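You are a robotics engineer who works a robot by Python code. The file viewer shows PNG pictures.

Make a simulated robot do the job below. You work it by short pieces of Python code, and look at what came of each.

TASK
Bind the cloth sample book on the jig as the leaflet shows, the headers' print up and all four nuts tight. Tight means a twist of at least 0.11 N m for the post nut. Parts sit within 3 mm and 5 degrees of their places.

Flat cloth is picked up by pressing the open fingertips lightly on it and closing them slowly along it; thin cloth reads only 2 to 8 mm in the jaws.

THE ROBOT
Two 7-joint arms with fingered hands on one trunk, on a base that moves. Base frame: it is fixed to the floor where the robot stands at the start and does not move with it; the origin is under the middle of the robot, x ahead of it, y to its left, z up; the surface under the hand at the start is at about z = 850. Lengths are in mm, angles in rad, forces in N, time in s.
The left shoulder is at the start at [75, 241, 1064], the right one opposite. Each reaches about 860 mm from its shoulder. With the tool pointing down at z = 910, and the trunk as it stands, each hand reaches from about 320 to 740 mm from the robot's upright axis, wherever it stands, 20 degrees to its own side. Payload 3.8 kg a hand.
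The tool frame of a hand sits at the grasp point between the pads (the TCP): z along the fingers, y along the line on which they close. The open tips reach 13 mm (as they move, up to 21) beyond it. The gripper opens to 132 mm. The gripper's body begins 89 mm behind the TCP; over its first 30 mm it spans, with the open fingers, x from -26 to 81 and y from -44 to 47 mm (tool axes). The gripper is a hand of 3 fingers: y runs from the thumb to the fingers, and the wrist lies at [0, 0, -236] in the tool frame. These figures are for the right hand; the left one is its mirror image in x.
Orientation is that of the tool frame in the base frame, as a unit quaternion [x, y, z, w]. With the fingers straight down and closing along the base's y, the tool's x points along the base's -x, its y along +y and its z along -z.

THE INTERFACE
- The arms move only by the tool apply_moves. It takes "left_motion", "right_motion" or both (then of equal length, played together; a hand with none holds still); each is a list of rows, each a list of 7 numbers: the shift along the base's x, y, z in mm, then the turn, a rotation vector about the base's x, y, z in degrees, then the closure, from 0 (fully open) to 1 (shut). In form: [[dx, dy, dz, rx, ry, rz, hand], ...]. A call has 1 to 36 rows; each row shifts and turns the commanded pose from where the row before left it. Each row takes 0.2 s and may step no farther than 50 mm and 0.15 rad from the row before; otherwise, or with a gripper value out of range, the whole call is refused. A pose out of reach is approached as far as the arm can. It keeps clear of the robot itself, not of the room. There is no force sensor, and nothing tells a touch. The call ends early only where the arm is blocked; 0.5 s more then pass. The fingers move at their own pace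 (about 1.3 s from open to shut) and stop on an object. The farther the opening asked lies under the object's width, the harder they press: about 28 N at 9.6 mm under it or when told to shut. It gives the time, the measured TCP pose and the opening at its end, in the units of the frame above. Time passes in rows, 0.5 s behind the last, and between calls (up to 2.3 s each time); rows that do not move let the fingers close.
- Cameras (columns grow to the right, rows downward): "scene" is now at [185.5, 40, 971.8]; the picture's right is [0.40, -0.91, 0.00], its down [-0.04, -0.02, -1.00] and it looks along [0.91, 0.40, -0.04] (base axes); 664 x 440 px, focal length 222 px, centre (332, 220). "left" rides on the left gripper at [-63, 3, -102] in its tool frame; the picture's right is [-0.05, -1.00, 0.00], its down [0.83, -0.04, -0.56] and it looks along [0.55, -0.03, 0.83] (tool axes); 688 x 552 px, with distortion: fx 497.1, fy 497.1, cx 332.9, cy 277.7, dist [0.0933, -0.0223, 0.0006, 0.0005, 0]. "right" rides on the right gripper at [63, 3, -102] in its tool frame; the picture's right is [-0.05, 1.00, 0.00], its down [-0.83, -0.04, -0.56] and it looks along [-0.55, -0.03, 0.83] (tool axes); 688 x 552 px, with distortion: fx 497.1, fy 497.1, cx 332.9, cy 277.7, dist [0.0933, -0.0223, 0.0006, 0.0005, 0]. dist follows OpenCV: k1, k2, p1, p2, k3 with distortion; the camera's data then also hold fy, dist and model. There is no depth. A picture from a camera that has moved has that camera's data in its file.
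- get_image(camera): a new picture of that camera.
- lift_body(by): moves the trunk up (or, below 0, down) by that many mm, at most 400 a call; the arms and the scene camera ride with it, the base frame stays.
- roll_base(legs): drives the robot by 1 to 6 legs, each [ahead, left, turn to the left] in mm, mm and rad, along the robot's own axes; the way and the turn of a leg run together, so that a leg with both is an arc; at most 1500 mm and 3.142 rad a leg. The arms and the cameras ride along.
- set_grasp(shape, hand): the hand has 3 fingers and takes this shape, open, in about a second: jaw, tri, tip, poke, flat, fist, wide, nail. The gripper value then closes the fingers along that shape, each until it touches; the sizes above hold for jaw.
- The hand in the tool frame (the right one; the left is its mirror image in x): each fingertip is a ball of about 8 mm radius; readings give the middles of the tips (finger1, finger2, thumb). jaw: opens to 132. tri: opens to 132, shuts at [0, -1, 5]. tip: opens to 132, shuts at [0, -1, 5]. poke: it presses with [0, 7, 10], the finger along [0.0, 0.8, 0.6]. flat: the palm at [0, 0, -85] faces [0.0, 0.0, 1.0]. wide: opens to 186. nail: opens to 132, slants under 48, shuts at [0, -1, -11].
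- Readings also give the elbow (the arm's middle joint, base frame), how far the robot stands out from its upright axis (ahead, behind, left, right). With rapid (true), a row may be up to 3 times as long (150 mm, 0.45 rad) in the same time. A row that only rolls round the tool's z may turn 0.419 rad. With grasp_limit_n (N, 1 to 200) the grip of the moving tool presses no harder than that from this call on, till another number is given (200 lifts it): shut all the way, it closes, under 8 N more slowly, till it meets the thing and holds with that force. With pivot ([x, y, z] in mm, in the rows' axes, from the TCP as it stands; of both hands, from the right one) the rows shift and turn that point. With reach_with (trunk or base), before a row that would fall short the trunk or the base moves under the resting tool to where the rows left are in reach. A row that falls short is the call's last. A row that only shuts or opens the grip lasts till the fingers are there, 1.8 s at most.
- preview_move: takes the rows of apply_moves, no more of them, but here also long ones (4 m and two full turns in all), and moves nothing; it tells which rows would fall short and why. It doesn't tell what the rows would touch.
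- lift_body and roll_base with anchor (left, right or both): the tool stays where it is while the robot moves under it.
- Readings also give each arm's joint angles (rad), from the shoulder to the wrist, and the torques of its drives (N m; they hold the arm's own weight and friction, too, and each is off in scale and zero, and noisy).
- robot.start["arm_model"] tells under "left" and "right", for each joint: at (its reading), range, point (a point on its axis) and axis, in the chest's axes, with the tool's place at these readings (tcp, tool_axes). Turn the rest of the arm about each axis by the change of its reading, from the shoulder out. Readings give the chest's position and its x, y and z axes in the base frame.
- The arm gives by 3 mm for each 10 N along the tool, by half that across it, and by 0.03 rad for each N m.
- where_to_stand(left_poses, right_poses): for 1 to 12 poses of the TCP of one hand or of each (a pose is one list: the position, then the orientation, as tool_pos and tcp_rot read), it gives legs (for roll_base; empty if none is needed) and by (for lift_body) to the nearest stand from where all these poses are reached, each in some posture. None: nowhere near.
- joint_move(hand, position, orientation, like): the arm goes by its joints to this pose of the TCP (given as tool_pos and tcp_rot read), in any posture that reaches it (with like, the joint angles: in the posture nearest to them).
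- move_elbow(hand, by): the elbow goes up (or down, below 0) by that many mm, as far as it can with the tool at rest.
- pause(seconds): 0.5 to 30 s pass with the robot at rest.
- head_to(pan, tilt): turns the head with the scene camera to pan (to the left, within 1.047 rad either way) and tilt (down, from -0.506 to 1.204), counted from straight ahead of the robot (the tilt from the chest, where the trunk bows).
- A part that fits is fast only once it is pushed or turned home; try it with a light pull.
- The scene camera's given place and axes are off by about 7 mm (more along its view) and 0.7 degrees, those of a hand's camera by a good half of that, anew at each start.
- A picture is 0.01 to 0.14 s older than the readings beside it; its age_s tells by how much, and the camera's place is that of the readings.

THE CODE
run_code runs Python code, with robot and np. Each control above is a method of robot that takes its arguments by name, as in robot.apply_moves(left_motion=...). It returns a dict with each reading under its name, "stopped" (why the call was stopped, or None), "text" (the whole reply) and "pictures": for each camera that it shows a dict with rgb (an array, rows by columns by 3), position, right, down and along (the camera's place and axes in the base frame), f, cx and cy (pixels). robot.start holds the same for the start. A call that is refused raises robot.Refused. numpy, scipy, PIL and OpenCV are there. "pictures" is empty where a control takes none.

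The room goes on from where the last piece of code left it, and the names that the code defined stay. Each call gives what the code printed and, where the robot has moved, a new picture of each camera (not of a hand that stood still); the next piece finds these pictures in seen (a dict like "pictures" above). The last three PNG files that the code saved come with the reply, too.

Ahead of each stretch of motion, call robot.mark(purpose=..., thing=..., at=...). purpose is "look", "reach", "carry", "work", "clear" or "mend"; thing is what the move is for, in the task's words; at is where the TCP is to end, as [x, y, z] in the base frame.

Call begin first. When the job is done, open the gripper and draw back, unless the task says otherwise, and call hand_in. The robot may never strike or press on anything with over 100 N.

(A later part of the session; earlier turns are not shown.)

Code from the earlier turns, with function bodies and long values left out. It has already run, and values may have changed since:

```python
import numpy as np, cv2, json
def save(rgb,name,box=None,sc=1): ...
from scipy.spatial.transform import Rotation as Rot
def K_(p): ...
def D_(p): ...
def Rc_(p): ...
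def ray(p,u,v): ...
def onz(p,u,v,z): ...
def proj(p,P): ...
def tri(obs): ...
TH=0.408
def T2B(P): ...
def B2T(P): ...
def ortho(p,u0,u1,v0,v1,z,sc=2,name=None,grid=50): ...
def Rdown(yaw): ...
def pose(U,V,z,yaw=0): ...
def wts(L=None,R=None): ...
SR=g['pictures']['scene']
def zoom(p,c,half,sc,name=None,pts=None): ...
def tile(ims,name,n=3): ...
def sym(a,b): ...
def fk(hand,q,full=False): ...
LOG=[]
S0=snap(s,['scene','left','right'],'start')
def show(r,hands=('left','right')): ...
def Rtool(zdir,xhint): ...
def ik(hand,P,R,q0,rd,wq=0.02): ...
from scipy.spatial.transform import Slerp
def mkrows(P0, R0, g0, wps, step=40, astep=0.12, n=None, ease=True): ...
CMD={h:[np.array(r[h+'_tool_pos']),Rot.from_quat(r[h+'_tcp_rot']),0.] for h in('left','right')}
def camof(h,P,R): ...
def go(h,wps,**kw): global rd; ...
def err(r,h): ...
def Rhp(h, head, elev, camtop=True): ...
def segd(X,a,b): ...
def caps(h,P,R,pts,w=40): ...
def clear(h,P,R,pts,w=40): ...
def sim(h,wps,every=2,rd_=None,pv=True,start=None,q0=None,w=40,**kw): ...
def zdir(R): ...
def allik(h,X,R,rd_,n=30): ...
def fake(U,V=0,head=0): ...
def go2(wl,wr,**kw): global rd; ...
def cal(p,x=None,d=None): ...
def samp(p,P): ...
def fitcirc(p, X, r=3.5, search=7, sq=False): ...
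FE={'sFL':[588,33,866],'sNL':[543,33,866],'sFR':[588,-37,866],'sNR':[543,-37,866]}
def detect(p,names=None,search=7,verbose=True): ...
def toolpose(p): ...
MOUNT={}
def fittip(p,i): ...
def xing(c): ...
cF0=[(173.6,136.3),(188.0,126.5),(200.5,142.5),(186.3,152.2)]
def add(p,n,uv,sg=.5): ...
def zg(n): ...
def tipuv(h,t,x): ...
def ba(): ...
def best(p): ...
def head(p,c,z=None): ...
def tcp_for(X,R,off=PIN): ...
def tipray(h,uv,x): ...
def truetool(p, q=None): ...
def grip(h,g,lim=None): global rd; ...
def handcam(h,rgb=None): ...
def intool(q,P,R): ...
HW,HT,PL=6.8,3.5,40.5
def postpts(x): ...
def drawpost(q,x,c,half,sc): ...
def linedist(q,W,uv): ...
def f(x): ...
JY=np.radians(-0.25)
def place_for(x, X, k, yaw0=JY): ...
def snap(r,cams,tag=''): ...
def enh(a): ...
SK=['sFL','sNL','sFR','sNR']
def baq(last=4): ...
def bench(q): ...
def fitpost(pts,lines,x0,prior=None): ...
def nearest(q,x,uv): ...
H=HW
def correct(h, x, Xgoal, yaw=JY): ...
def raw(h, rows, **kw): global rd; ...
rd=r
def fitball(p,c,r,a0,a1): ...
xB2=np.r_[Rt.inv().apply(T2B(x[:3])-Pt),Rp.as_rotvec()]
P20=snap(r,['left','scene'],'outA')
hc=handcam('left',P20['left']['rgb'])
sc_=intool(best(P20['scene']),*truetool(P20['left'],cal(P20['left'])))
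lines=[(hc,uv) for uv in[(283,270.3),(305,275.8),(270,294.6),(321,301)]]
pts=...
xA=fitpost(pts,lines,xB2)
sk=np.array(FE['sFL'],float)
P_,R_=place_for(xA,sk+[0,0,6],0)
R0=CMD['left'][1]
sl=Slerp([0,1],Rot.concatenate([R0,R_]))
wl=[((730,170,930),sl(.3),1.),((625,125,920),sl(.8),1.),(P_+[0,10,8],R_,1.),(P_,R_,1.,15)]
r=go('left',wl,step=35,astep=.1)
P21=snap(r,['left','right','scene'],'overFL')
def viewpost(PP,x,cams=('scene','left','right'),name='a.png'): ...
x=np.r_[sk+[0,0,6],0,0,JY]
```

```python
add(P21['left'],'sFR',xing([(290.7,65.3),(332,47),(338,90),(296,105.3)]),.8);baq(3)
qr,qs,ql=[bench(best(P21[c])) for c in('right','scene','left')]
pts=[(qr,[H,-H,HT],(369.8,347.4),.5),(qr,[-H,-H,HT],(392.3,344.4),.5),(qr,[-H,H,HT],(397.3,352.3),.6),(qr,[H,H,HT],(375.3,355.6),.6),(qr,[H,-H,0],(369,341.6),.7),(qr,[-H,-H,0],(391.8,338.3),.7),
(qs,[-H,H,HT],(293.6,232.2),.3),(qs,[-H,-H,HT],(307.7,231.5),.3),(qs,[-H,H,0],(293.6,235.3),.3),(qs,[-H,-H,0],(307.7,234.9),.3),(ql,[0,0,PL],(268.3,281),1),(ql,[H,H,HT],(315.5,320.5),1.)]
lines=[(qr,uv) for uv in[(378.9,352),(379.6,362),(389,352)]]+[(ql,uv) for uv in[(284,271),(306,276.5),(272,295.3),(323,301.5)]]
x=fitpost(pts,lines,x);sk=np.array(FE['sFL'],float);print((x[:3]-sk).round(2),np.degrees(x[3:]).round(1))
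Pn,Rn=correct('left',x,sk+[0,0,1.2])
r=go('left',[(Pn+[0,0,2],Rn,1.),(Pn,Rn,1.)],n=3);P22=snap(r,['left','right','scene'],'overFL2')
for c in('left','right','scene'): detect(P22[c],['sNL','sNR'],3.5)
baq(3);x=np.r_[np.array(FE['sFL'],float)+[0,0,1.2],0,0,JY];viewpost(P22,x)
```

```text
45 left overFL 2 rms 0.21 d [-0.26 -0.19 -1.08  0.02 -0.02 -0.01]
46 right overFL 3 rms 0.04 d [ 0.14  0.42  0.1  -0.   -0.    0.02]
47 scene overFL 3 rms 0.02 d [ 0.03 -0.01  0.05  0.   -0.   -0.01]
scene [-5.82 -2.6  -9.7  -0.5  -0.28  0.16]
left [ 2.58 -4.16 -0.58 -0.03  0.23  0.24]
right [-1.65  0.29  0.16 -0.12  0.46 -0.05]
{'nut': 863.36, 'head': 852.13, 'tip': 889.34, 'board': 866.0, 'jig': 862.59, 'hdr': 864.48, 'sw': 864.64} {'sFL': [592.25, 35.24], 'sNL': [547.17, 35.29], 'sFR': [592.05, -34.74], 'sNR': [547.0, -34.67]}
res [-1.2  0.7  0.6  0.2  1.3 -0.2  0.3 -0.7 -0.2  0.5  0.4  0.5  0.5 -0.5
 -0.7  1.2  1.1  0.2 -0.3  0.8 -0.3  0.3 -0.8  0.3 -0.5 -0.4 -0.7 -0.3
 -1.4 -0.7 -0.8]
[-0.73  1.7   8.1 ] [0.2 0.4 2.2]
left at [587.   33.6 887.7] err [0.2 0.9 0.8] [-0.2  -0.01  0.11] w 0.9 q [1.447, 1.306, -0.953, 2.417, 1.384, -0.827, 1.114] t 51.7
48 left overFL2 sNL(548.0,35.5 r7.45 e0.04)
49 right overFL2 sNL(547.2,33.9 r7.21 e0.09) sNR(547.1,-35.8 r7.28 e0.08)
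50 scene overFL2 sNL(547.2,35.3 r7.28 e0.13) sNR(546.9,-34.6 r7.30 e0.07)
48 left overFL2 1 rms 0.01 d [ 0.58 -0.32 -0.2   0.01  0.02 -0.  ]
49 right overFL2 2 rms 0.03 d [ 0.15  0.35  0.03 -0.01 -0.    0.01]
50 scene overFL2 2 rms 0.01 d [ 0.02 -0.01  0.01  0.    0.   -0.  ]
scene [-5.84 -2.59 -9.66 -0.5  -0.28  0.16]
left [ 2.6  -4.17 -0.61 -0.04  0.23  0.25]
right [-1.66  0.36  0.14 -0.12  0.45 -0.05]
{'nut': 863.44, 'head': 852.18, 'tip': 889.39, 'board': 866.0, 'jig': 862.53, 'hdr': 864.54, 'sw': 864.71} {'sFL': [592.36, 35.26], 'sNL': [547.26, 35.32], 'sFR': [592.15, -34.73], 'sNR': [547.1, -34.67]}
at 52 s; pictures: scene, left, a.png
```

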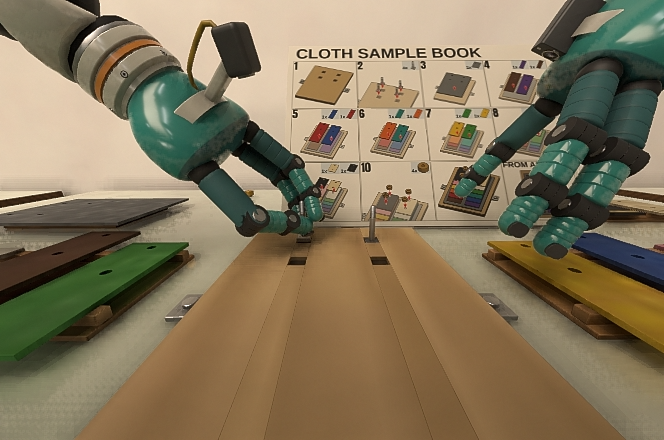

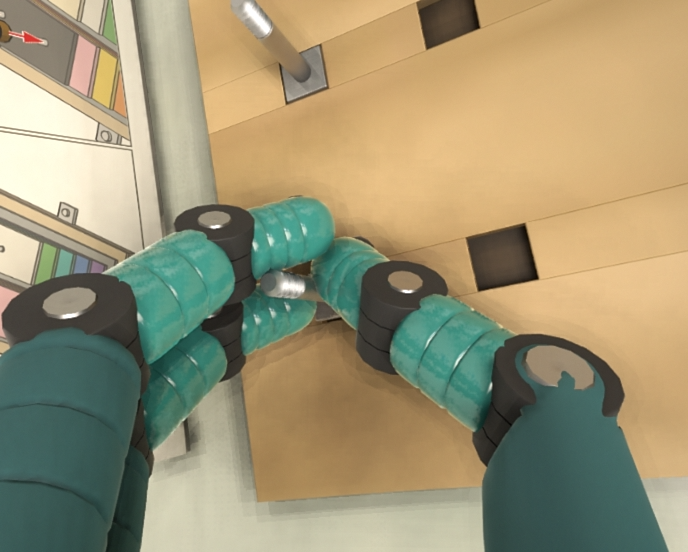

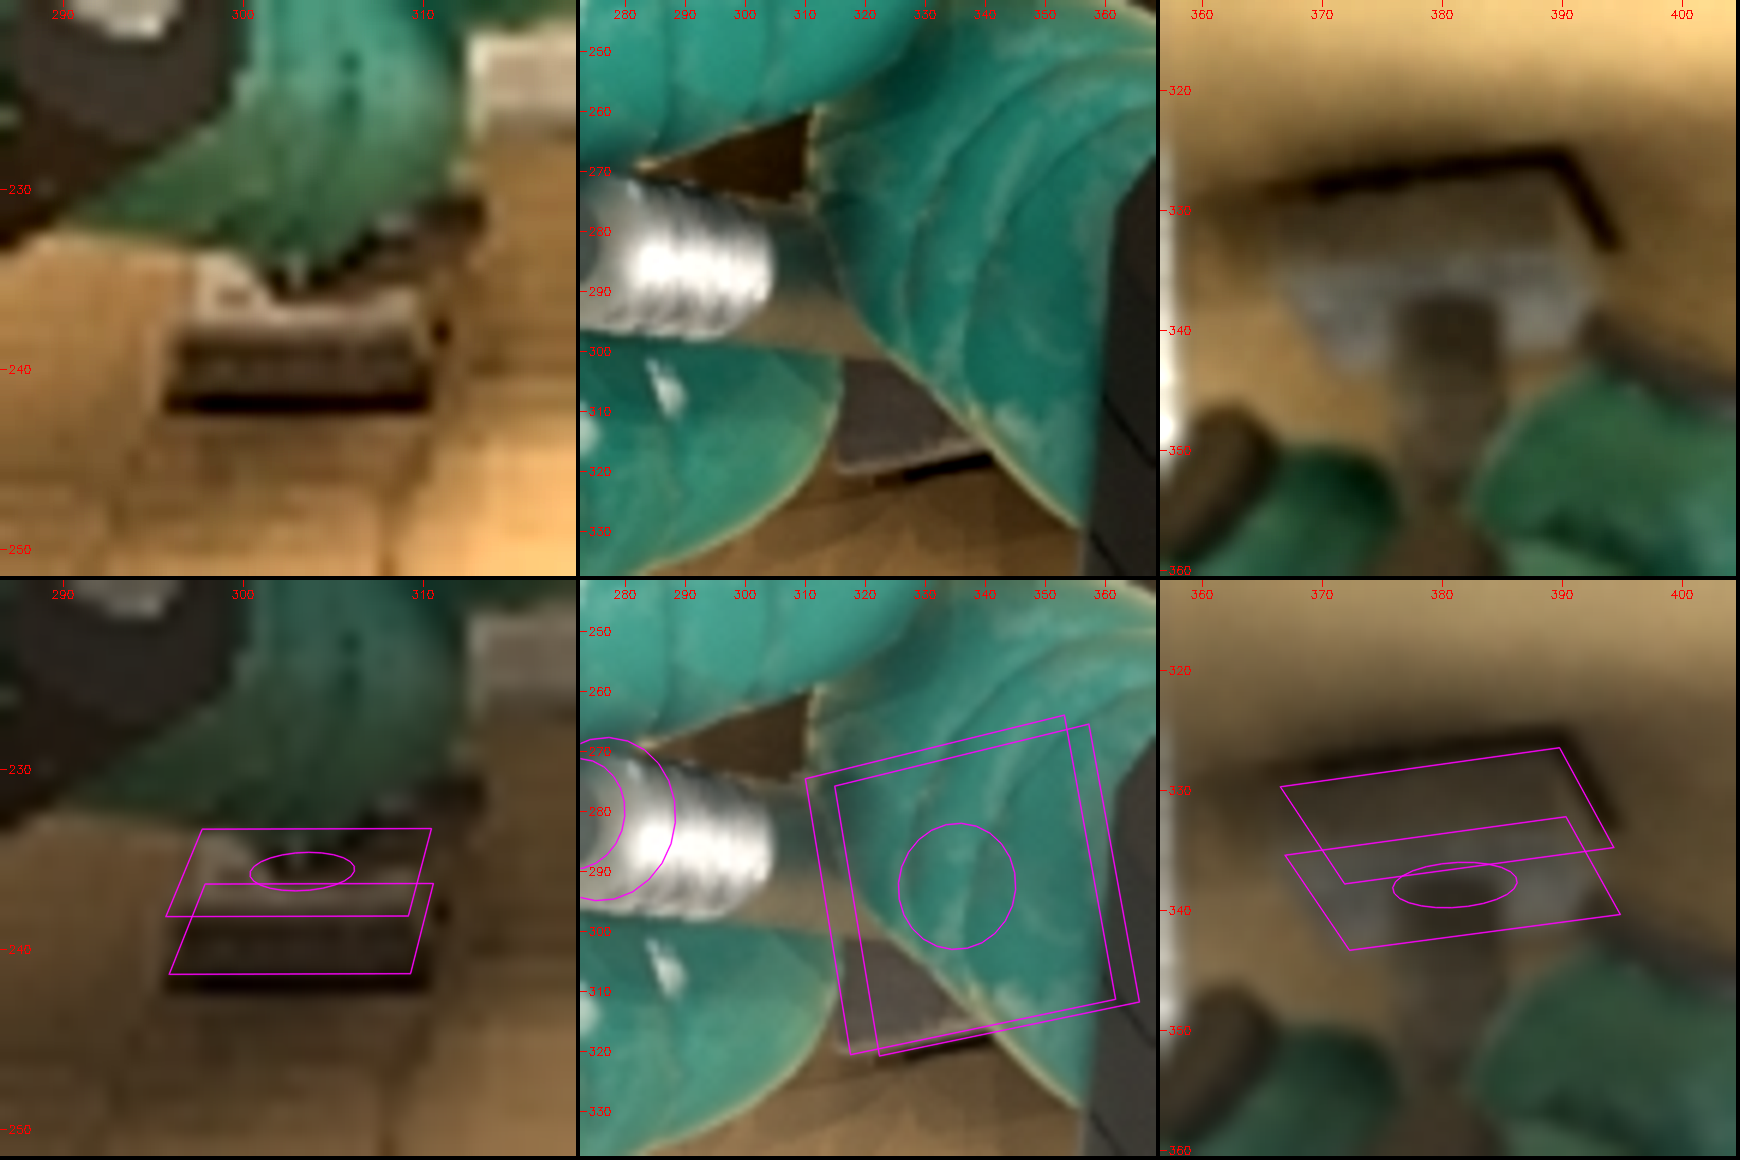

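```python
r=raw('left',[[-.35,0,-.3,0,0,0,1],[0,0,-1.5,0,0,0,1],[0,0,-1.5,0,0,0,1]]);P23=snap(r,['left','right','scene'],'inFL')
for c in('left','right','scene'): detect(P23[c],['sNL','sNR'],3.5,False)
baq(0);x=np.r_[np.array(FE['sFL'],float)+[0,0,-2.1],0,0,JY];viewpost(P23,x)
```

```text
left at [586.7  34.7 883.4] err [ 0.3  2.  -0.2] [-0.39  0.13  0.3 ] w 0.9 q [1.436, 1.304, -0.956, 2.416, 1.37, -0.824, 1.115] t 52.6
1 left start 2 rms 0.06 d [ 0.25 -0.46 -0.02  0.04  0.02  0.02]
2 right start 17 rms 0.05 d [-0.04 -0.14  1.02  0.06  0.04 -0.  ]
3 scene stand1 3 rms 0.08 d [ 0.02  0.02 -0.02 -0.    0.    0.03]
4 left stand1 2 rms 0.06 d [-0.39  0.28  0.05 -0.02 -0.03 -0.  ]
5 right stand1 9 rms 0.12 d [ 0.04 -0.13  0.38  0.05 -0.01  0.01]
6 right look 7 rms 0.22 d [ 0.01  0.14 -0.76 -0.12  0.03  0.05]
10 left jm 6 rms 0.06 d [ 0.41 -0.11 -0.23  0.    0.04 -0.01]
12 left preB 4 rms 0.15 d [ 0.25 -0.29  0.11 -0.03 -0.01  0.01]
13 right preB 13 rms 0.07 d [-0.34 -0.17 -0.74 -0.04  0.04 -0.14]
14 scene preB 2 rms 0.01 d [-0.16  0.09 -0.04 -0.01 -0.01  0.  ]
17 left nearB 4 rms 0.12 d [-0.74  0.44  0.09 -0.01  0.03  0.02]
21 scene liftB 2 rms 0.01 d [-0.16 -0.07 -0.01  0.   -0.01  0.  ]
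22 left overFR 2 rms 0.02 d [ 0.53  0.26 -0.74 -0.02  0.02  0.01]
23 scene overFR 4 rms 0.04 d [ 0.01 -0.04 -0.04 -0.   -0.   -0.02]
24 left obsFR 2 rms 0.05 d [-0.72  0.14  0.81 -0.01 -0.03 -0.05]
25 right obsFR 3 rms 0.04 d [-0.78 -1.14 -0.05  0.06 -0.04 -0.01]
26 scene obsFR 3 rms 0.07 d [-0.03  0.02  0.11 -0.   -0.    0.02]
27 left obsFR2 1 rms 0.01 d [-0.49 -0.16  0.12  0.   -0.02 -0.  ]
28 right obsFR2 3 rms 0.06 d [ 0.24  0.13  0.17 -0.02  0.01  0.02]
29 scene obsFR2 3 rms 0.03 d [ 0.1  -0.03 -0.03 -0.    0.01  0.  ]
36 left relFR 2 rms 0.05 d [ 0.37  0.41  0.95 -0.    0.    0.01]
37 right relFR 3 rms 0.05 d [ 0.18  0.34 -0.14  0.   -0.    0.02]
38 scene relFR 3 rms 0.04 d [-0.06  0.04 -0.02 -0.01 -0.    0.  ]
39 left nearA 2 rms 0.1 d [ 0.43 -0.7   0.29  0.04  0.01  0.01]
40 left atA 2 rms 0.05 d [-0.49  0.26 -0.34 -0.02 -0.02  0.  ]
44 scene outA 3 rms 0.06 d [ 0.01 -0.04 -0.19 -0.01 -0.   -0.02]
45 left overFL 2 rms 0.21 d [-0.36 -0.24 -1.01  0.02 -0.02 -0.01]
46 right overFL 3 rms 0.03 d [ 0.06  0.27  0.08  0.   -0.    0.01]
47 scene overFL 3 rms 0.02 d [ 0.02 -0.    0.04  0.   -0.   -0.01]
48 left overFL2 1 rms 0.01 d [ 0.55 -0.42 -0.2   0.01  0.02 -0.  ]
49 right overFL2 2 rms 0.03 d [ 0.14  0.29  0.02 -0.01 -0.    0.01]
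50 scene overFL2 2 rms 0.01 d [ 0.02  0.    0.01 -0.    0.   -0.  ]
51 left inFL 1 rms 0.01 d [ 0.12  0.77 -0.01 -0.02  0.    0.01]
52 right inFL 2 rms 0.03 d [ 0.17  0.34  0.05 -0.01  0.    0.01]
53 scene inFL 2 rms 0.01 d [ 0.03 -0.08  0.02  0.    0.   -0.  ]
scene [-5.72 -2.62 -9.59 -0.5  -0.29  0.15]
left [ 2.58 -4.15 -0.58 -0.03  0.23  0.24]
right [-1.7   0.43  0.17 -0.12  0.46 -0.06]
{'nut': 863.47, 'head': 852.19, 'tip': 889.39, 'board': 866.0, 'jig': 862.57, 'hdr': 864.56, 'sw': 864.72} {'sFL': [592.37, 35.16], 'sNL': [547.28, 35.21], 'sFR': [592.17, -34.81], 'sNR': [547.13, -34.76]}
at 53 s; pictures: scene, left, a.png
```

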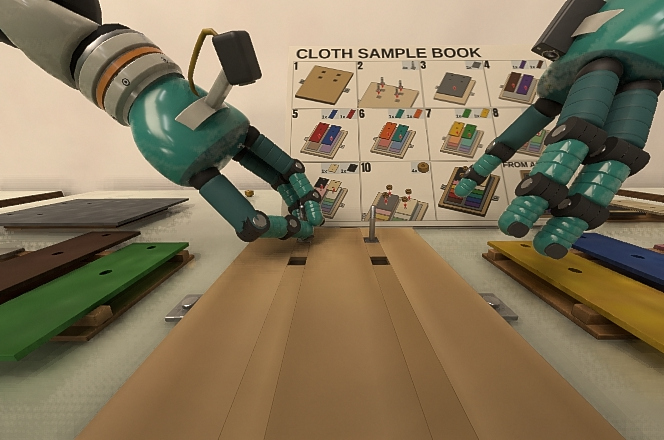

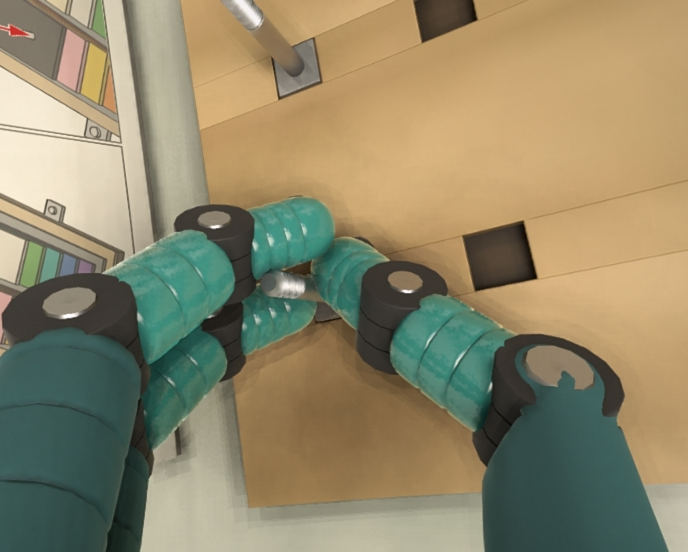

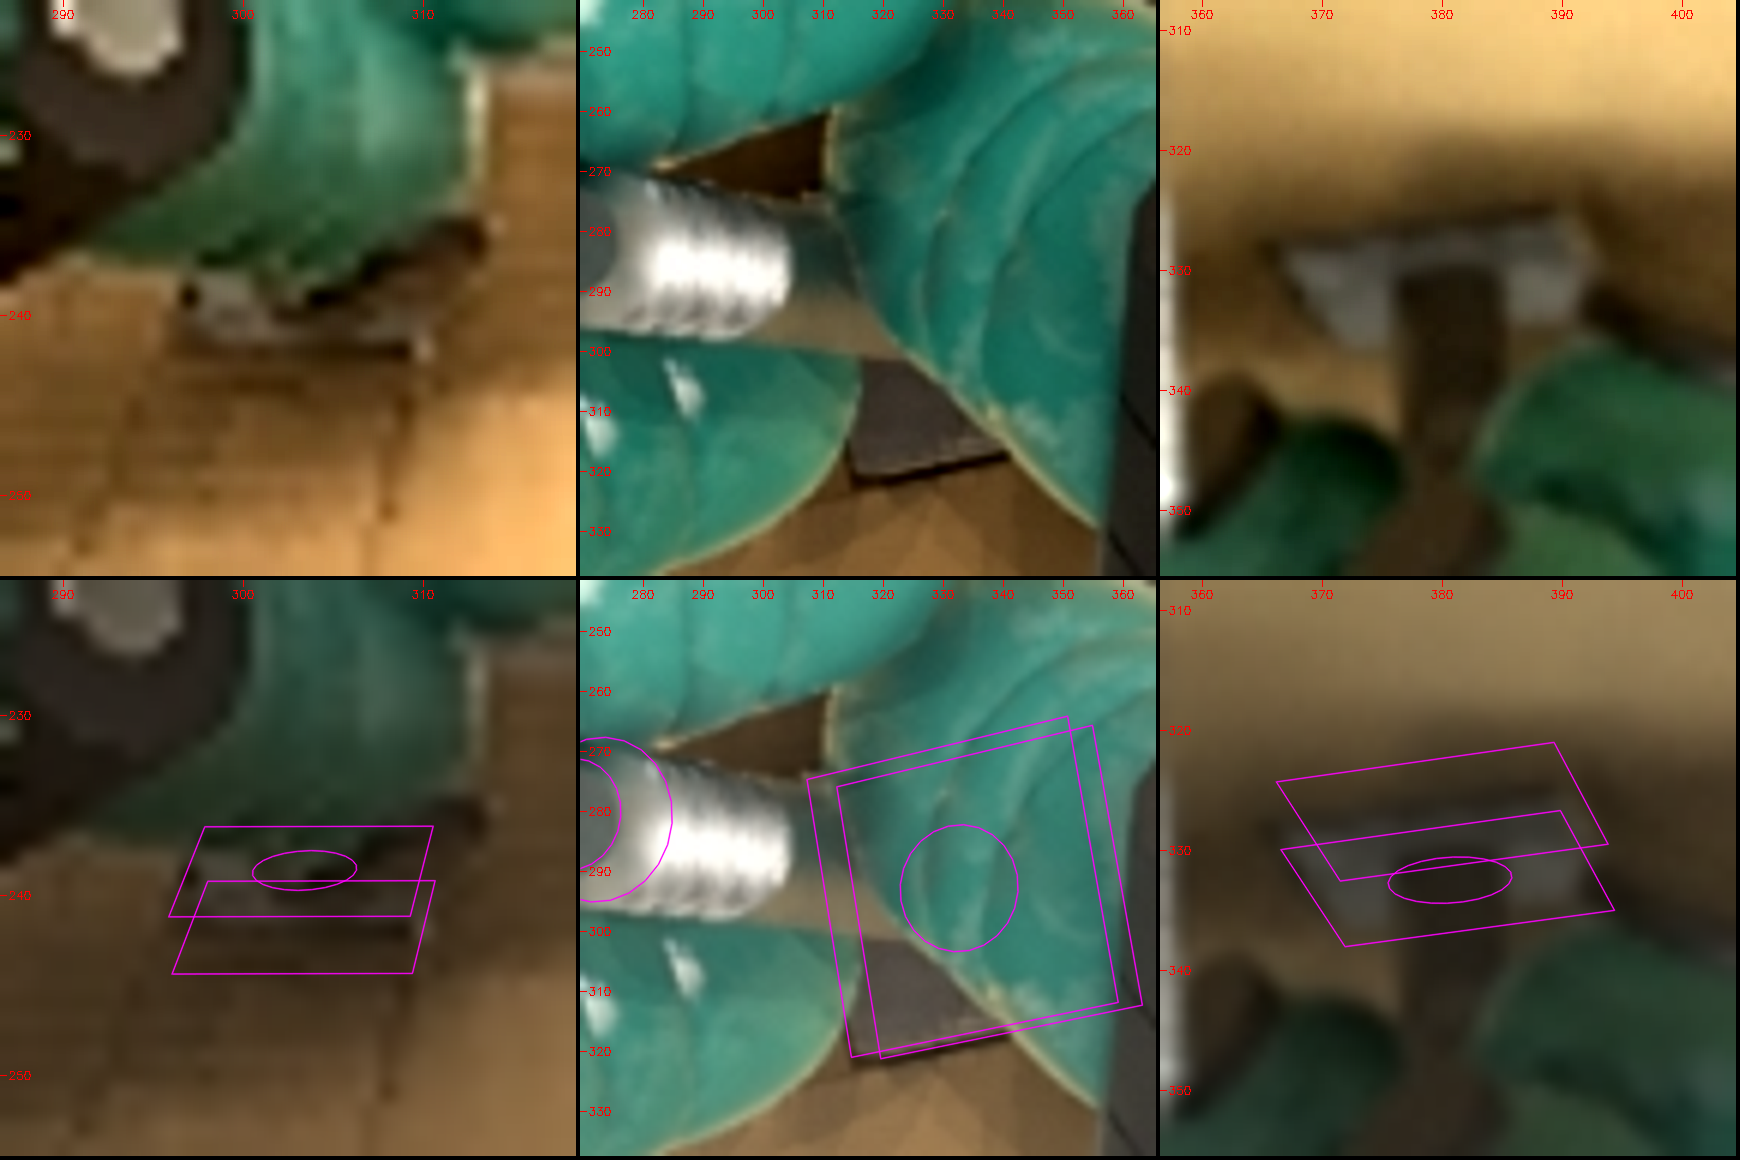

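```python
robot.mark(purpose="work",thing="post",at=list(CMD['left'][0]+[0,0,-1.5]))
r=raw('left',[[0,0,-1.5,0,0,0,1]])
robot.mark(purpose="clear",thing="post",at=list(CMD['left'][0]+[0,0,45]))
r=raw('left',[[0,0,0,0,0,0,.93],[0,0,2,0,0,0,.91],[0,0,6,0,0,0,.9],[0,0,12,0,0,0,.89],[0,0,14,0,0,0,.89],[0,0,11,0,0,0,.89]])
P24=snap(r,['left','right','scene'],'relFL')
zoom(P24['right'],(400,335),112,4,'a.png');
```

```text
left at [586.3  32.8 882.2] err [-0.1 -0.   0.1] [-0.42  0.17  0.11] w 0.9 q [1.435, 1.302, -0.958, 2.417, 1.367, -0.822, 1.115] t 53.1
left at [585.   33.8 928.2] err [-1.5  1.   1.1] [-0.28  0.12  0.14] w 13.7 q [1.527, 1.332, -0.885, 2.424, 1.511, -0.881, 1.122] t 55.4
at 55 s; pictures: scene, left, a.png
```

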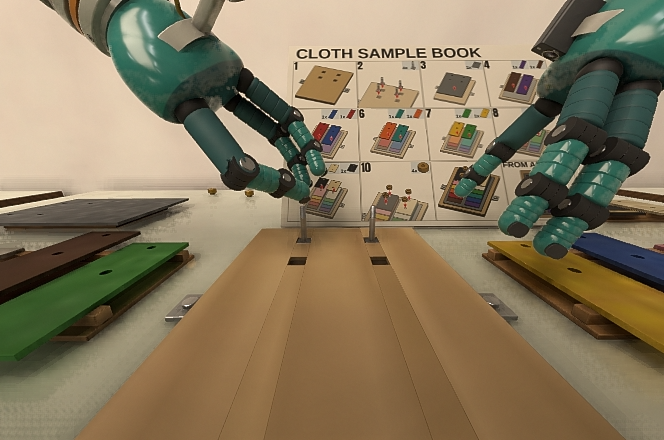

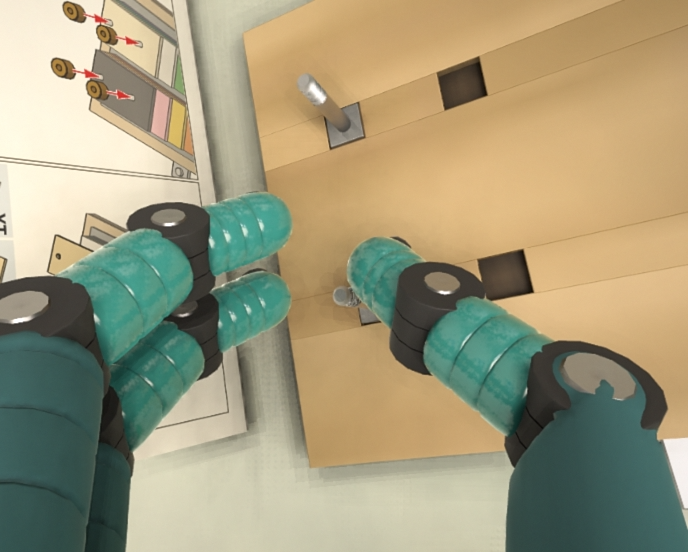

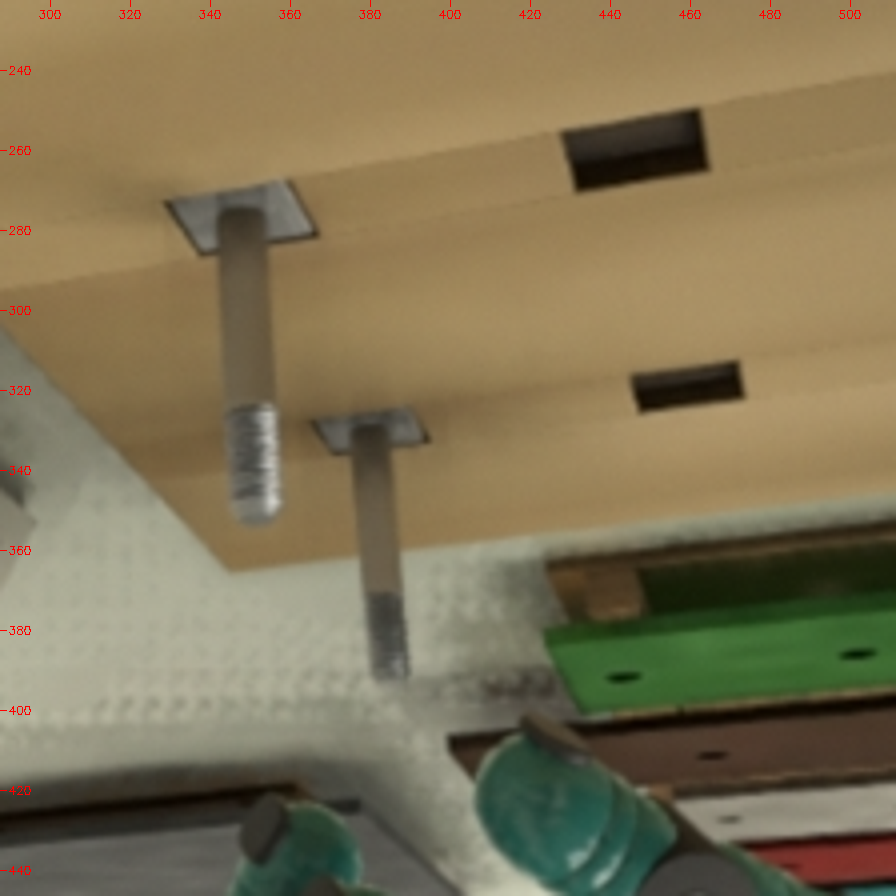

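```python
for nm,uv,xx in[('f1k1',(165,215),-22),('f1k2',(22,305),-23),('f2k1',(180,307),2),('tk1',(446,284),-10.5),('tk2',(607,374),-11.5)]: print(nm,tipray('left',uv,xx).round(1))
for nm,uv,xx in[('f1k1',(213,219),-22),('f1k2',(70,301),-23),('tk1',(405,280),-10.5),('tk2',(561,365),-11.5)]: print('shut',nm,tipray('left',uv,xx).round(1))
q=best(S0['right']);c=[(26.3,211),(36.5,200.8),(50.7,211.8)]
X=np.array([B2T(onz(q,*uv,852.2)) for uv in c]);print(X.round(1),(X[0]+X[2])/2,np.degrees(np.arctan2(*(X[1]-X[0])[1::-1])),np.degrees(np.arctan2(*(X[2]-X[1])[1::-1])))
print(B2T(onz(cal(SR),367.7,241,852.2)),FE['headL'],head(S0['left'],cF0))
```

```text
f1k1 [-22.   30.  -13.4]
f1k2 [-23.   40.4 -43.9]
f2k1 [  2.   30.6 -10.9]
tk1 [-10.5 -25.9 -16.2]
tk2 [-11.5 -46.1 -41.4]
shut f1k1 [-22.   20.8 -14.1]
shut f1k2 [-23.   34.8 -42.7]
shut tk1 [-10.5 -17.6 -15.3]
shut tk2 [-11.5 -39.6 -39.8]
[[ 366.2 -384.8  852.2]
 [ 362.6 -370.5  852.2]
 [ 375.3 -367.6  852.2]] [ 370.70153314 -376.19423577  852.2       ] 103.81192853325453 12.817420096090801
[ 371.4110934  -376.26306515  852.2       ] [np.float64(383.04260658225115), np.float64(299.0545670319304), np.float64(852.1869964331871)] (array([383.02, 299.06, 852.19]), np.float64(11.4), array([13.41, 13.32, 13.51, 13.48]))
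at 55 s; pictures: none, as the robot has not moved
```

```python
def fingers(h,yb):
    c=[]
    for xx in(12,-12):
        P=[(xx,yb,5),(xx,yb+13.5,-13),(xx,.65*yb+30,-43),(xx,25,-95)];c+=[(P[0],P[1],8.3),(P[1],P[2],10),(P[2],P[3],11),(np.add(P[1],(-3,0,0)),np.add(P[1],(3,0,0)),12.5),(np.add(P[2],(-3,0,0)),np.add(P[2],(3,0,0)),13.5)]
    P=[(0,-yb,4),(0,-yb-9,-16),(0,-.65*yb-35,-41),(0,-25,-95)];c+=[(P[0],P[1],8.3),(P[1],P[2],10),(P[2],P[3],11),(np.add(P[1],(-3,0,0)),np.add(P[1],(3,0,0)),12.5),(np.add(P[2],(-3,0,0)),np.add(P[2],(3,0,0)),13.5)]
    return c
def postcl(h,P,R,yb,posts,ztop=899.5):
    X=np.array([[u,v,z] for u,v in posts for z in np.arange(863,ztop+.1,2)]);W=lambda v:P+B2T(R.apply(v))
    F=fingers(h,yb)
    return round(min(segd(X,W(a),W(b))-r_-3 for a,b,r_ in F),1),round(min(min(W(a)[2],W(b)[2])-r_ for a,b,r_ in F),1)
def mirror(x):
    M=np.diag([-1,1,1.]);R=M@Rot.from_rotvec(x[3:]).as_matrix()@M;return np.r_[M@x[:3],Rot.from_matrix(R).as_rotvec()]
Pt,Rt=truetool(P21['left']);x21=np.r_[np.array(FE['sFL'])+[-.73,1.7,8.1+.0],np.radians([.2,.4,2.2])]
xG=np.r_[Rt.inv().apply(T2B(x21[:3])-Pt),(Rt.inv()*Rot.from_rotvec([0,0,TH])*Rot.from_rotvec(x21[3:])).as_rotvec()];print(xG[:3].round(1),Rot.from_rotvec(xG[3:]).as_matrix().T.round(2))
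def with_heading(x,X,hd):
    P,R=place_for(x,X,0,0);z=zdir(R);return place_for(x,X,0,np.radians(hd)-np.arctan2(z[1],z[0]))
ps={n:FE[n][:2] for n in SK}
for h,xg,sock,others,hds in[('left',xG,'sNL',['sFL','sFR'],(-60,-75,-90,-105,-120)),('left',xG,'sNR',['sFL','sFR'],(-45,-60,-75,-90,-105)),('right',mirror(xG),'sNR',['sFL','sFR','sNL'],(60,75,90,105)),('right',mirror(xG),'sNL',['sFL','sFR','sNR'],(45,60,75,90,105))]:
    for hd in hds:
        P,R=with_heading(xg,np.array(FE[sock])+[0,0,-4],hd);q,e,ea,pts=ik(h,T2B(P),R,np.array(P21['left']['rd']['left_joint angles']),rd)
        print(h,sock,hd,postcl(h,P,R,15,[ps[o] for o in others]),q.round(2),round(e,1))
for h,xg,X,hds in[('left',xG,[383,299,848.7],(-90,-105,-120,-135,-150,-165)),('right',mirror(xG),[371,-376.2,848.7],(75,90,105,120,135,150))]:
    for hd in hds:
        P,R=with_heading(xg,X,hd);q,e,ea,pts=ik(h,T2B(P),R,np.array([1.5,1.8,-1,2.3,1.4,-.9,1.2]),rd);print(h,hd,q.round(2),round(e,1),pts[3].round(),pts[5].round())
```

```text
[16.6 -5.5 17.2] [[ 0.42  0.89  0.17]
 [ 0.7  -0.21 -0.68]
 [-0.57  0.4  -0.71]]
left sNL -60 (np.float64(14.2), np.float64(865.3)) [ 0.89  0.3  -0.15  2.51  0.93 -2.01  1.05] 21.6
left sNL -75 (np.float64(9.0), np.float64(865.3)) [ 0.86  0.42 -0.12  2.51  1.14 -1.87  0.89] 4.6
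left sNL -90 (np.float64(3.8), np.float64(865.3)) [ 1.41  1.32 -0.93  2.43  1.6  -0.83  0.78] 0.0
left sNL -105 (np.float64(2.2), np.float64(865.3)) [ 1.35  1.21 -0.83  2.27  1.85 -1.03  0.36] 0.0
left sNL -120 (np.float64(4.3), np.float64(865.3)) [ 1.36  1.08 -0.78  2.11  1.98 -1.25  0.08] 0.0
left sNR -45 (np.float64(16.5), np.float64(865.3)) [ 1.14  0.29 -0.7   2.51  0.48 -2.01  1.63] 15.2
left sNR -60 (np.float64(14.2), np.float64(865.3)) [ 0.94  0.14 -0.43  2.51  0.59 -2.01  1.12] 7.6
left sNR -75 (np.float64(8.9), np.float64(865.3)) [ 1.51  1.   -1.01  2.5   1.05 -1.06  1.51] 0.0
left sNR -90 (np.float64(3.8), np.float64(865.3)) [ 1.55  1.06 -1.04  2.37  1.39 -0.9   1.04] 0.0
left sNR -105 (np.float64(2.1), np.float64(865.3)) [ 1.51  1.01 -0.97  2.22  1.7  -1.    0.57] 0.0
right sNR 60 (np.float64(14.1), np.float64(865.3)) [ 0.89  0.29 -0.16  2.51  0.93 -2.01  1.04] 20.8
right sNR 75 (np.float64(8.9), np.float64(865.3)) [ 0.87  0.45 -0.14  2.51  1.15 -1.84  0.9 ] 3.8
right sNR 90 (np.float64(3.8), np.float64(865.3)) [ 1.41  1.31 -0.93  2.43  1.61 -0.84  0.77] 0.0
right sNR 105 (np.float64(2.1), np.float64(865.3)) [ 1.36  1.2  -0.83  2.27  1.86 -1.03  0.36] 0.0
right sNL 45 (np.float64(16.6), np.float64(865.3)) [ 1.13  0.28 -0.69  2.51  0.47 -2.01  1.6 ] 14.5
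right sNL 60 (np.float64(14.2), np.float64(865.3)) [ 0.93  0.14 -0.43  2.51  0.59 -2.01  1.11] 6.8
right sNL 75 (np.float64(8.9), np.float64(865.3)) [ 1.51  0.99 -1.01  2.5   1.06 -1.06  1.5 ] 0.0
right sNL 90 (np.float64(3.8), np.float64(865.3)) [ 1.55  1.05 -1.04  2.37  1.4  -0.9   1.03] 0.0
right sNL 105 (np.float64(2.2), np.float64(865.3)) [ 1.51  1.   -0.97  2.21  1.7  -1.    0.56] 0.0
left -90 [ 1.51  2.57 -1.77  2.51  2.58 -0.94 -1.02] 0.3 [ 150.  491. 1232.] [ 378.  464. 1041.]
left -105 [ 1.94  2.48 -1.95  2.44  2.35 -1.22 -0.87] 0.0 [ 156.  524. 1164.] [ 421.  460. 1042.]
left -120 [ 1.74  2.3  -1.76  2.4   2.4  -1.25 -1.02] 0.0 [ 216.  536. 1186.] [ 461.  445. 1042.]
left -135 [ 1.57  2.15 -1.53  2.37  2.39 -1.33 -1.11] 0.0 [ 266.  541. 1188.] [ 496.  420. 1042.]
left -150 [ 1.44  2.02 -1.31  2.36  2.34 -1.43 -1.16] 0.0 [ 308.  544. 1175.] [ 524.  386. 1042.]
left -165 [ 1.35  1.87 -1.13  2.37  2.27 -1.57 -1.17] 0.0 [ 346.  545. 1151.] [ 541.  347. 1042.]
right 75 [ 1.29  2.57 -1.82  2.27  2.86 -0.99 -1.32] 11.3 [ 164. -479. 1260.] [ 341. -544. 1028.]
right 90 [ 1.46  2.57 -1.81  2.25  2.66 -1.13 -1.25] 0.2 [ 149. -486. 1239.] [ 366. -542. 1041.]
right 105 [ 2.02  2.55 -2.01  2.2   2.34 -1.46 -1.04] 0.0 [ 131. -516. 1150.] [ 409. -537. 1042.]
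right 120 [ 1.82  2.38 -1.87  2.19  2.37 -1.46 -1.22] 0.0 [ 184. -529. 1180.] [ 449. -522. 1042.]
right 135 [ 1.64  2.25 -1.68  2.19  2.35 -1.5  -1.35] 0.0 [ 229. -535. 1192.] [ 484. -497. 1042.]
right 150 [ 1.51  2.15 -1.5   2.22  2.29 -1.56 -1.43] 0.0 [ 264. -539. 1191.] [ 512. -463. 1042.]
at 55 s; pictures: none, as the robot has not moved
```

```python
SWL=dict(yellow=130,green=130,blue=173,red=173,pink=108,white=108,purple=195,brown=195,orange=151,teal=151)
for n,m,V in[('white','pink',331),('red','blue',407),('teal','orange',483)]: FE[n+'F']=[FE[m+'F'][0]+1.5,V,864.7];FE[n+'N']=[FE[m+'F'][0]-43.5,V,864.7]
FE['greenN']=[FE['greenF'][0]-45,FE['greenF'][1],864.7]
SWP=np.array([[u,v,864.7] for n in SWL for u in np.arange(FE[n+'F'][0]+12-SWL[n],FE[n+'F'][0]+12,4) for v in FE[n+'F'][1]+np.linspace(-28.5,28.5,12)])
def swcl(h,P,R,yb):
    W=lambda v:P+B2T(R.apply(v));return round(min(segd(SWP,W(a),W(b))-r_ for a,b,r_ in fingers(h,yb)),1)
for h,xg,X,hds in[('left',xG,[383,299,848.7],(-156,)),('right',mirror(xG),[371,-376.2,848.7],(95,100,183))]:
    for hd in hds:
        P,R=with_heading(xg,X,hd);q,e,ea,pts=ik(h,T2B(P),R,np.array([1.5,1.8,-1,2.3,2.3,-1.4,-1.2]),rd);print(h,hd,q.round(2),round(e,1),pts[3].round(),pts[5].round(),swcl(h,P,R,18))
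Pins,Rins=with_heading(xG,np.array(FE['sNR'])+[0,0,6],-78)
xL=np.r_[xG[:3],(Rins.inv()*Rot.from_rotvec([0,0,TH+JY])).as_rotvec()]   # head squared for that heading
gL,RL=place_for(xL,[383,299,848.7],-1,np.radians(11.3));z=zdir(RL);print(gL,np.degrees(np.arctan2(z[1],z[0])))
R0=CMD['left'][1];sl=Slerp([0,1],Rot.concatenate([R0,RL]))
wl=[((560,110,955),sl(.2),.87),((470,250,945),sl(.75),.85),(gL+[0,0,45],RL,.85)]
_=sim('left',wl+[(gL,RL,.87)],2,w=20)
```

```text
left -156 [ 1.33  1.96 -1.17  2.36  2.32 -1.48 -1.17] 0.0 [ 323.  544. 1167.] [ 532.  371. 1042.] 18.9
right 95 [ 1.39  2.52 -1.74  2.24  2.67 -1.15 -1.31] 0.0 [ 167. -491. 1245.] [ 380. -541. 1042.] 17.0
right 100 [ 1.37  2.49 -1.7   2.23  2.65 -1.19 -1.33] 0.0 [ 178. -497. 1243.] [ 395. -540. 1042.] 17.0
right 183 [ 1.33  1.94 -1.15  2.33  2.1  -1.75 -1.52] 0.0 [ 324. -544. 1163.] [ 536. -373. 1042.] 3.3
[381.00011851 303.75665693 872.66708559] -156.45000000000002
0 [586.  33. 927.] [ 1.53  1.32 -0.89  2.42  1.5  -0.89  1.12] 0.0 0.0 elb [ 485.  485. 1069.] wr [ 547.  194. 1096.] [(68, 'tip-leaf'), (75, 'fing-table')]
2 [570.  84. 950.] [ 1.41  1.51 -0.73  2.37  1.95 -0.9   0.6 ] 0.0 0.0 elb [ 434.  520. 1092.] wr [ 559.  249. 1118.] [(95, 'tip-leaf'), (98, 'fing-table')]
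4 [547. 139. 955.] [ 1.24  1.66 -0.6   2.28  2.31 -1.05  0.07] 0.0 0.0 elb [ 392.  538. 1110.] wr [ 575.  302. 1123.] [(103, 'fing-table'), (124, 'fing-table')]
6 [523. 183. 953.] [ 1.15  1.73 -0.56  2.2   2.47 -1.24 -0.29] 0.0 0.0 elb [ 373.  543. 1121.] wr [ 589.  335. 1121.] [(101, 'fing-table'), (122, 'fing-table')]
8 [495. 223. 949.] [ 1.1   1.77 -0.55  2.15  2.53 -1.43 -0.56] 0.0 0.0 elb [ 363.  545. 1129.] wr [ 594.  355. 1117.] [(97, 'fing-table'), (118, 'fing-table')]
10 [453. 263. 943.] [ 1.04  1.87 -0.57  2.18  2.55 -1.55 -0.84] 0.0 0.0 elb [ 342.  544. 1154.] wr [ 580.  369. 1111.] [(91, 'fing-table'), (111, 'fing-table')]
12 [384. 302. 923.] [ 1.    2.09 -0.71  2.34  2.51 -1.54 -1.19] 0.0 0.0 elb [ 305.  532. 1206.] wr [ 532.  375. 1092.] [(71, 'fing-table'), (92, 'fing-table')]
14 [381. 304. 873.] [ 0.93  1.97 -0.76  2.34  2.35 -1.47 -1.18] 0.0 0.0 elb [ 325.  542. 1171.] wr [ 533.  370. 1042.] [(21, 'fing-table'), (42, 'fing-table')]
every row is in reach
left fingertips at the last pose, as now bent (base frame): [[221.0, 415.0, 882.0], [241.0, 415.0, 868.0], [222.0, 442.0, 864.0]]
at 55 s; pictures: scene
```

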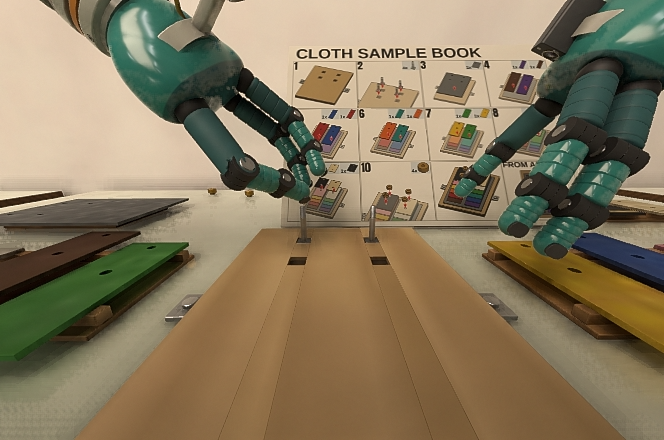

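```python
robot.mark(purpose="reach",thing="front left post",at=list(T2B(gL)))
wl=[((560,110,955),sl(.2),.85),((470,250,945),sl(.75),.75),(gL+[0,0,45],RL,.7)]
r=go('left',wl);P25=snap(r,['left'],'overL')
x=np.r_[383,299,848.7,0,0,np.radians(11.3)];q=bench(cal(P25['left']))
c=proj(q,[383,299,865])[0];tile([zoom(q,c,45,8),drawpost(q,x,c,45,8)],'a.png')
```

```text
left at [380.7 303.9 917.3] err [-0.3  0.1 -0.4] [ 0.15 -0.01  0.29] w 39.2 q [1.014, 2.08, -0.721, 2.356, 2.487, -1.548, -1.201] t 58.5
at 58 s; pictures: scene, left, a.png
```

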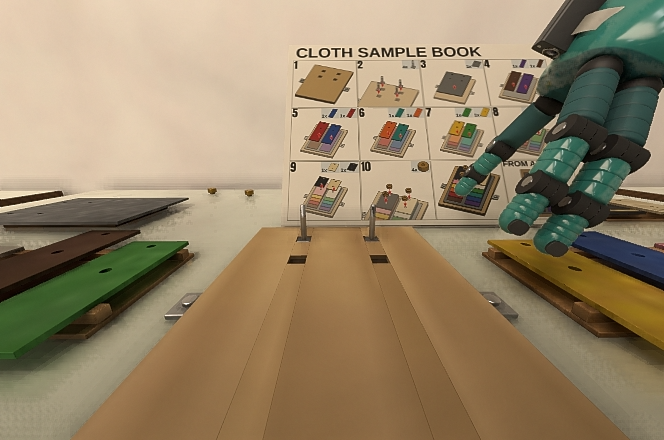

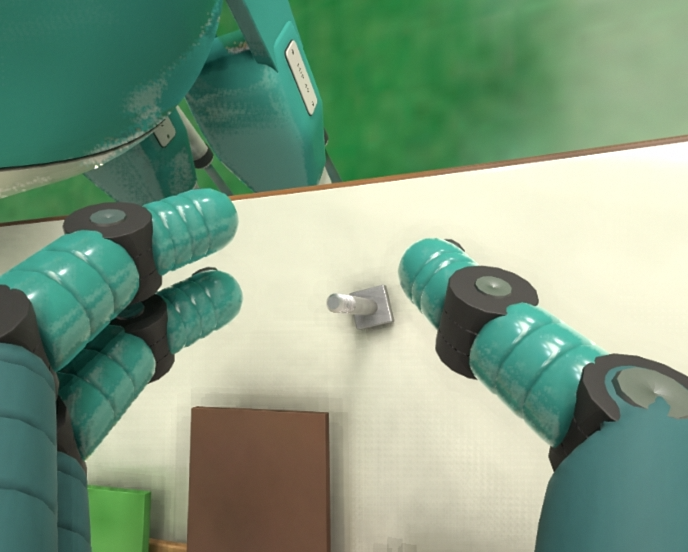

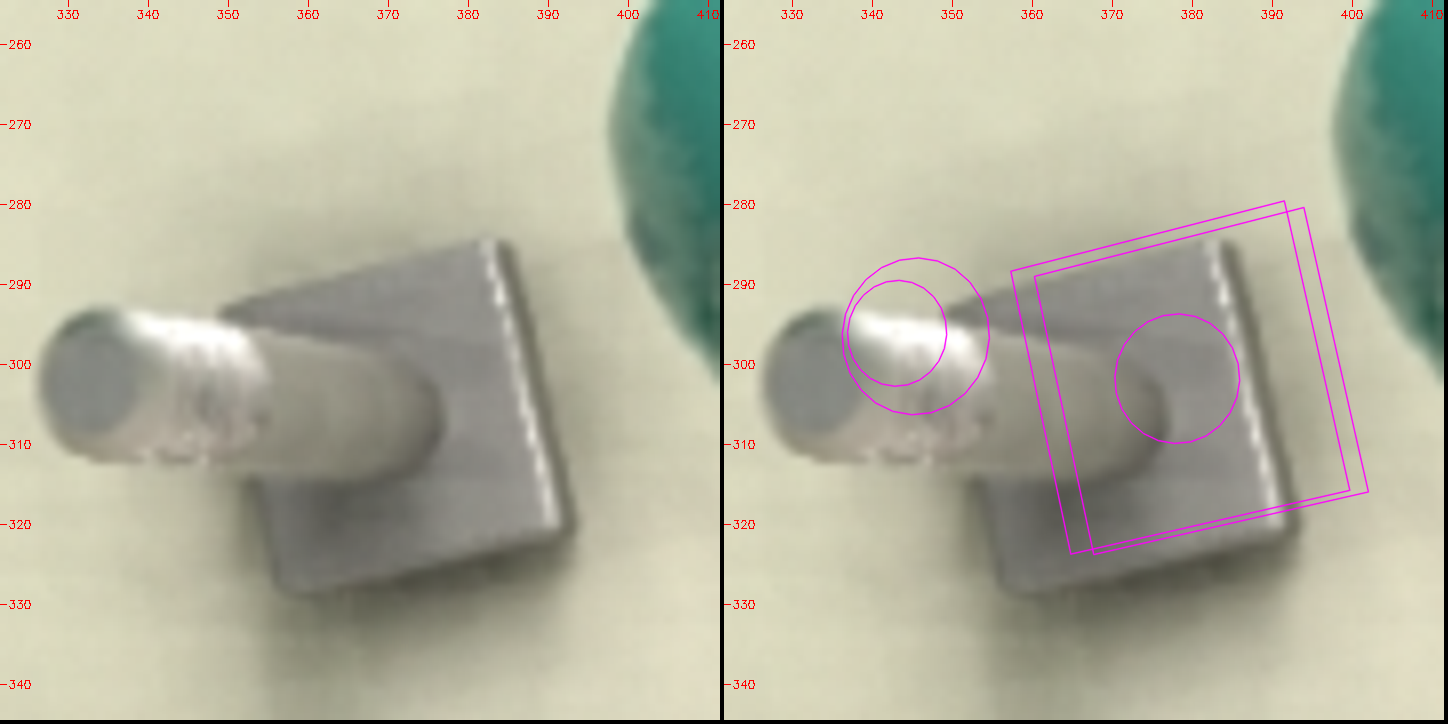

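```python
def fuse(p):
    h=p['cam']
    if h=='scene' or 'pos0' in p or 'rd' not in p: return
    p['pos0']=p['position'].copy();sg=1 if h=='right' else -1
    R=Rot.from_matrix(Rc_(p))*MOUNT[h][1].inv();t=R.apply([62.5*sg,3.2,-102.2])
    est=[p['position'],np.array(p['rd'][h+'_tool_pos'])+t]
    if 'cmd' in p and np.linalg.norm(p['cmd'][h][0]+t-np.mean(est,0))<3.5: est.append(p['cmd'][h][0]+t)
    p['position']=np.mean(est,0)
print(P25['left']['position']);
for p in LOG: fuse(p)
print(P25['left']['position'])
_snap2=snap
def snap(r,cams,tag=''):
    o=_snap2(r,cams,tag)
    for p in o.values(): fuse(p)
    return o
p=P25['left'];cL=[(348.5,293.4),(382.6,284),(391.3,320.7),(356.7,329)]
add(p,'headL',xing(cL),.4);add(p,'tipL',(332.9,302),.4);baq(1)
print(FE['headL'],FE['tipL'],head(p,cL))
Pt,Rt=truetool(p);off=B2T(Pt-CMD['left'][0]);print('off',off)
```

```text
[ 226.1  477.5 1029.8]
[ 226.80682244  477.34627185 1028.32560682]
57 left overL 2 rms 0.03 d [ 0.54 -0.45 -0.04  0.02  0.03 -0.  ]
scene [ -5.96  -2.55 -10.17  -0.51  -0.23   0.16]
left [ 2.2  -4.01 -1.22  0.08  0.47  0.25]
right [-1.34  0.18  0.1  -0.12  0.44 -0.01]
{'nut': 863.69, 'head': 852.53, 'tip': 889.55, 'board': 866.0, 'jig': 862.66, 'hdr': 865.08, 'sw': 865.18} {'sFL': [591.8, 35.14], 'sNL': [546.73, 35.24], 'sFR': [591.58, -34.86], 'sNR': [546.53, -34.73]}
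[np.float64(384.77067245875236), np.float64(296.92290631019404), np.float64(852.5329519972695)] [np.float64(384.774617120604), np.float64(296.8840377958413), np.float64(889.5471278463355)] (array([384.74, 296.92, 852.53]), np.float64(12.2), array([13.67, 13.79, 13.56, 13.7 ]))
off [-0.41417926  0.58873354  0.35508289]
at 58 s; pictures: none, as the robot has not moved
```

```python
Pt21,Rt21=truetool(P21['left']);x21=np.r_[np.array(FE['sFL'])+[-.73,1.7,8.1],np.radians([.2,.4,2.2])]
xG=np.r_[Rt21.inv().apply(T2B(x21[:3])-Pt21),(Rt21.inv()*Rot.from_rotvec([0,0,TH])*Rot.from_rotvec(x21[3:])).as_rotvec()];print(xG[:3].round(1))
xL[:3]=xG[:3]
XL=np.array(FE['headL'],float)-[0,0,3.5]
gL,RL=place_for(xL,XL,-1,np.radians(12.2));gL=gL-off
r=go('left',[(gL+[0,0,28],RL,.8,20),(gL,RL,.88,12)]);P26=snap(r,['left'],'atL')
tile([zoom(P26['left'],(310,285),70,5),drawpost(handcam('left',P26['left']['rgb']),xL,(310,285),70,5)],'a.png')
```

```text
[16.2 -5.7 16.9]
left at [383.1 300.7 872.9] err [-0.1  0.1  0.6] [ 0.14 -0.04 -0.24] w 19.6 q [0.944, 1.97, -0.761, 2.342, 2.361, -1.475, -1.169] t 59.9
at 60 s; pictures: scene, left, a.png
```

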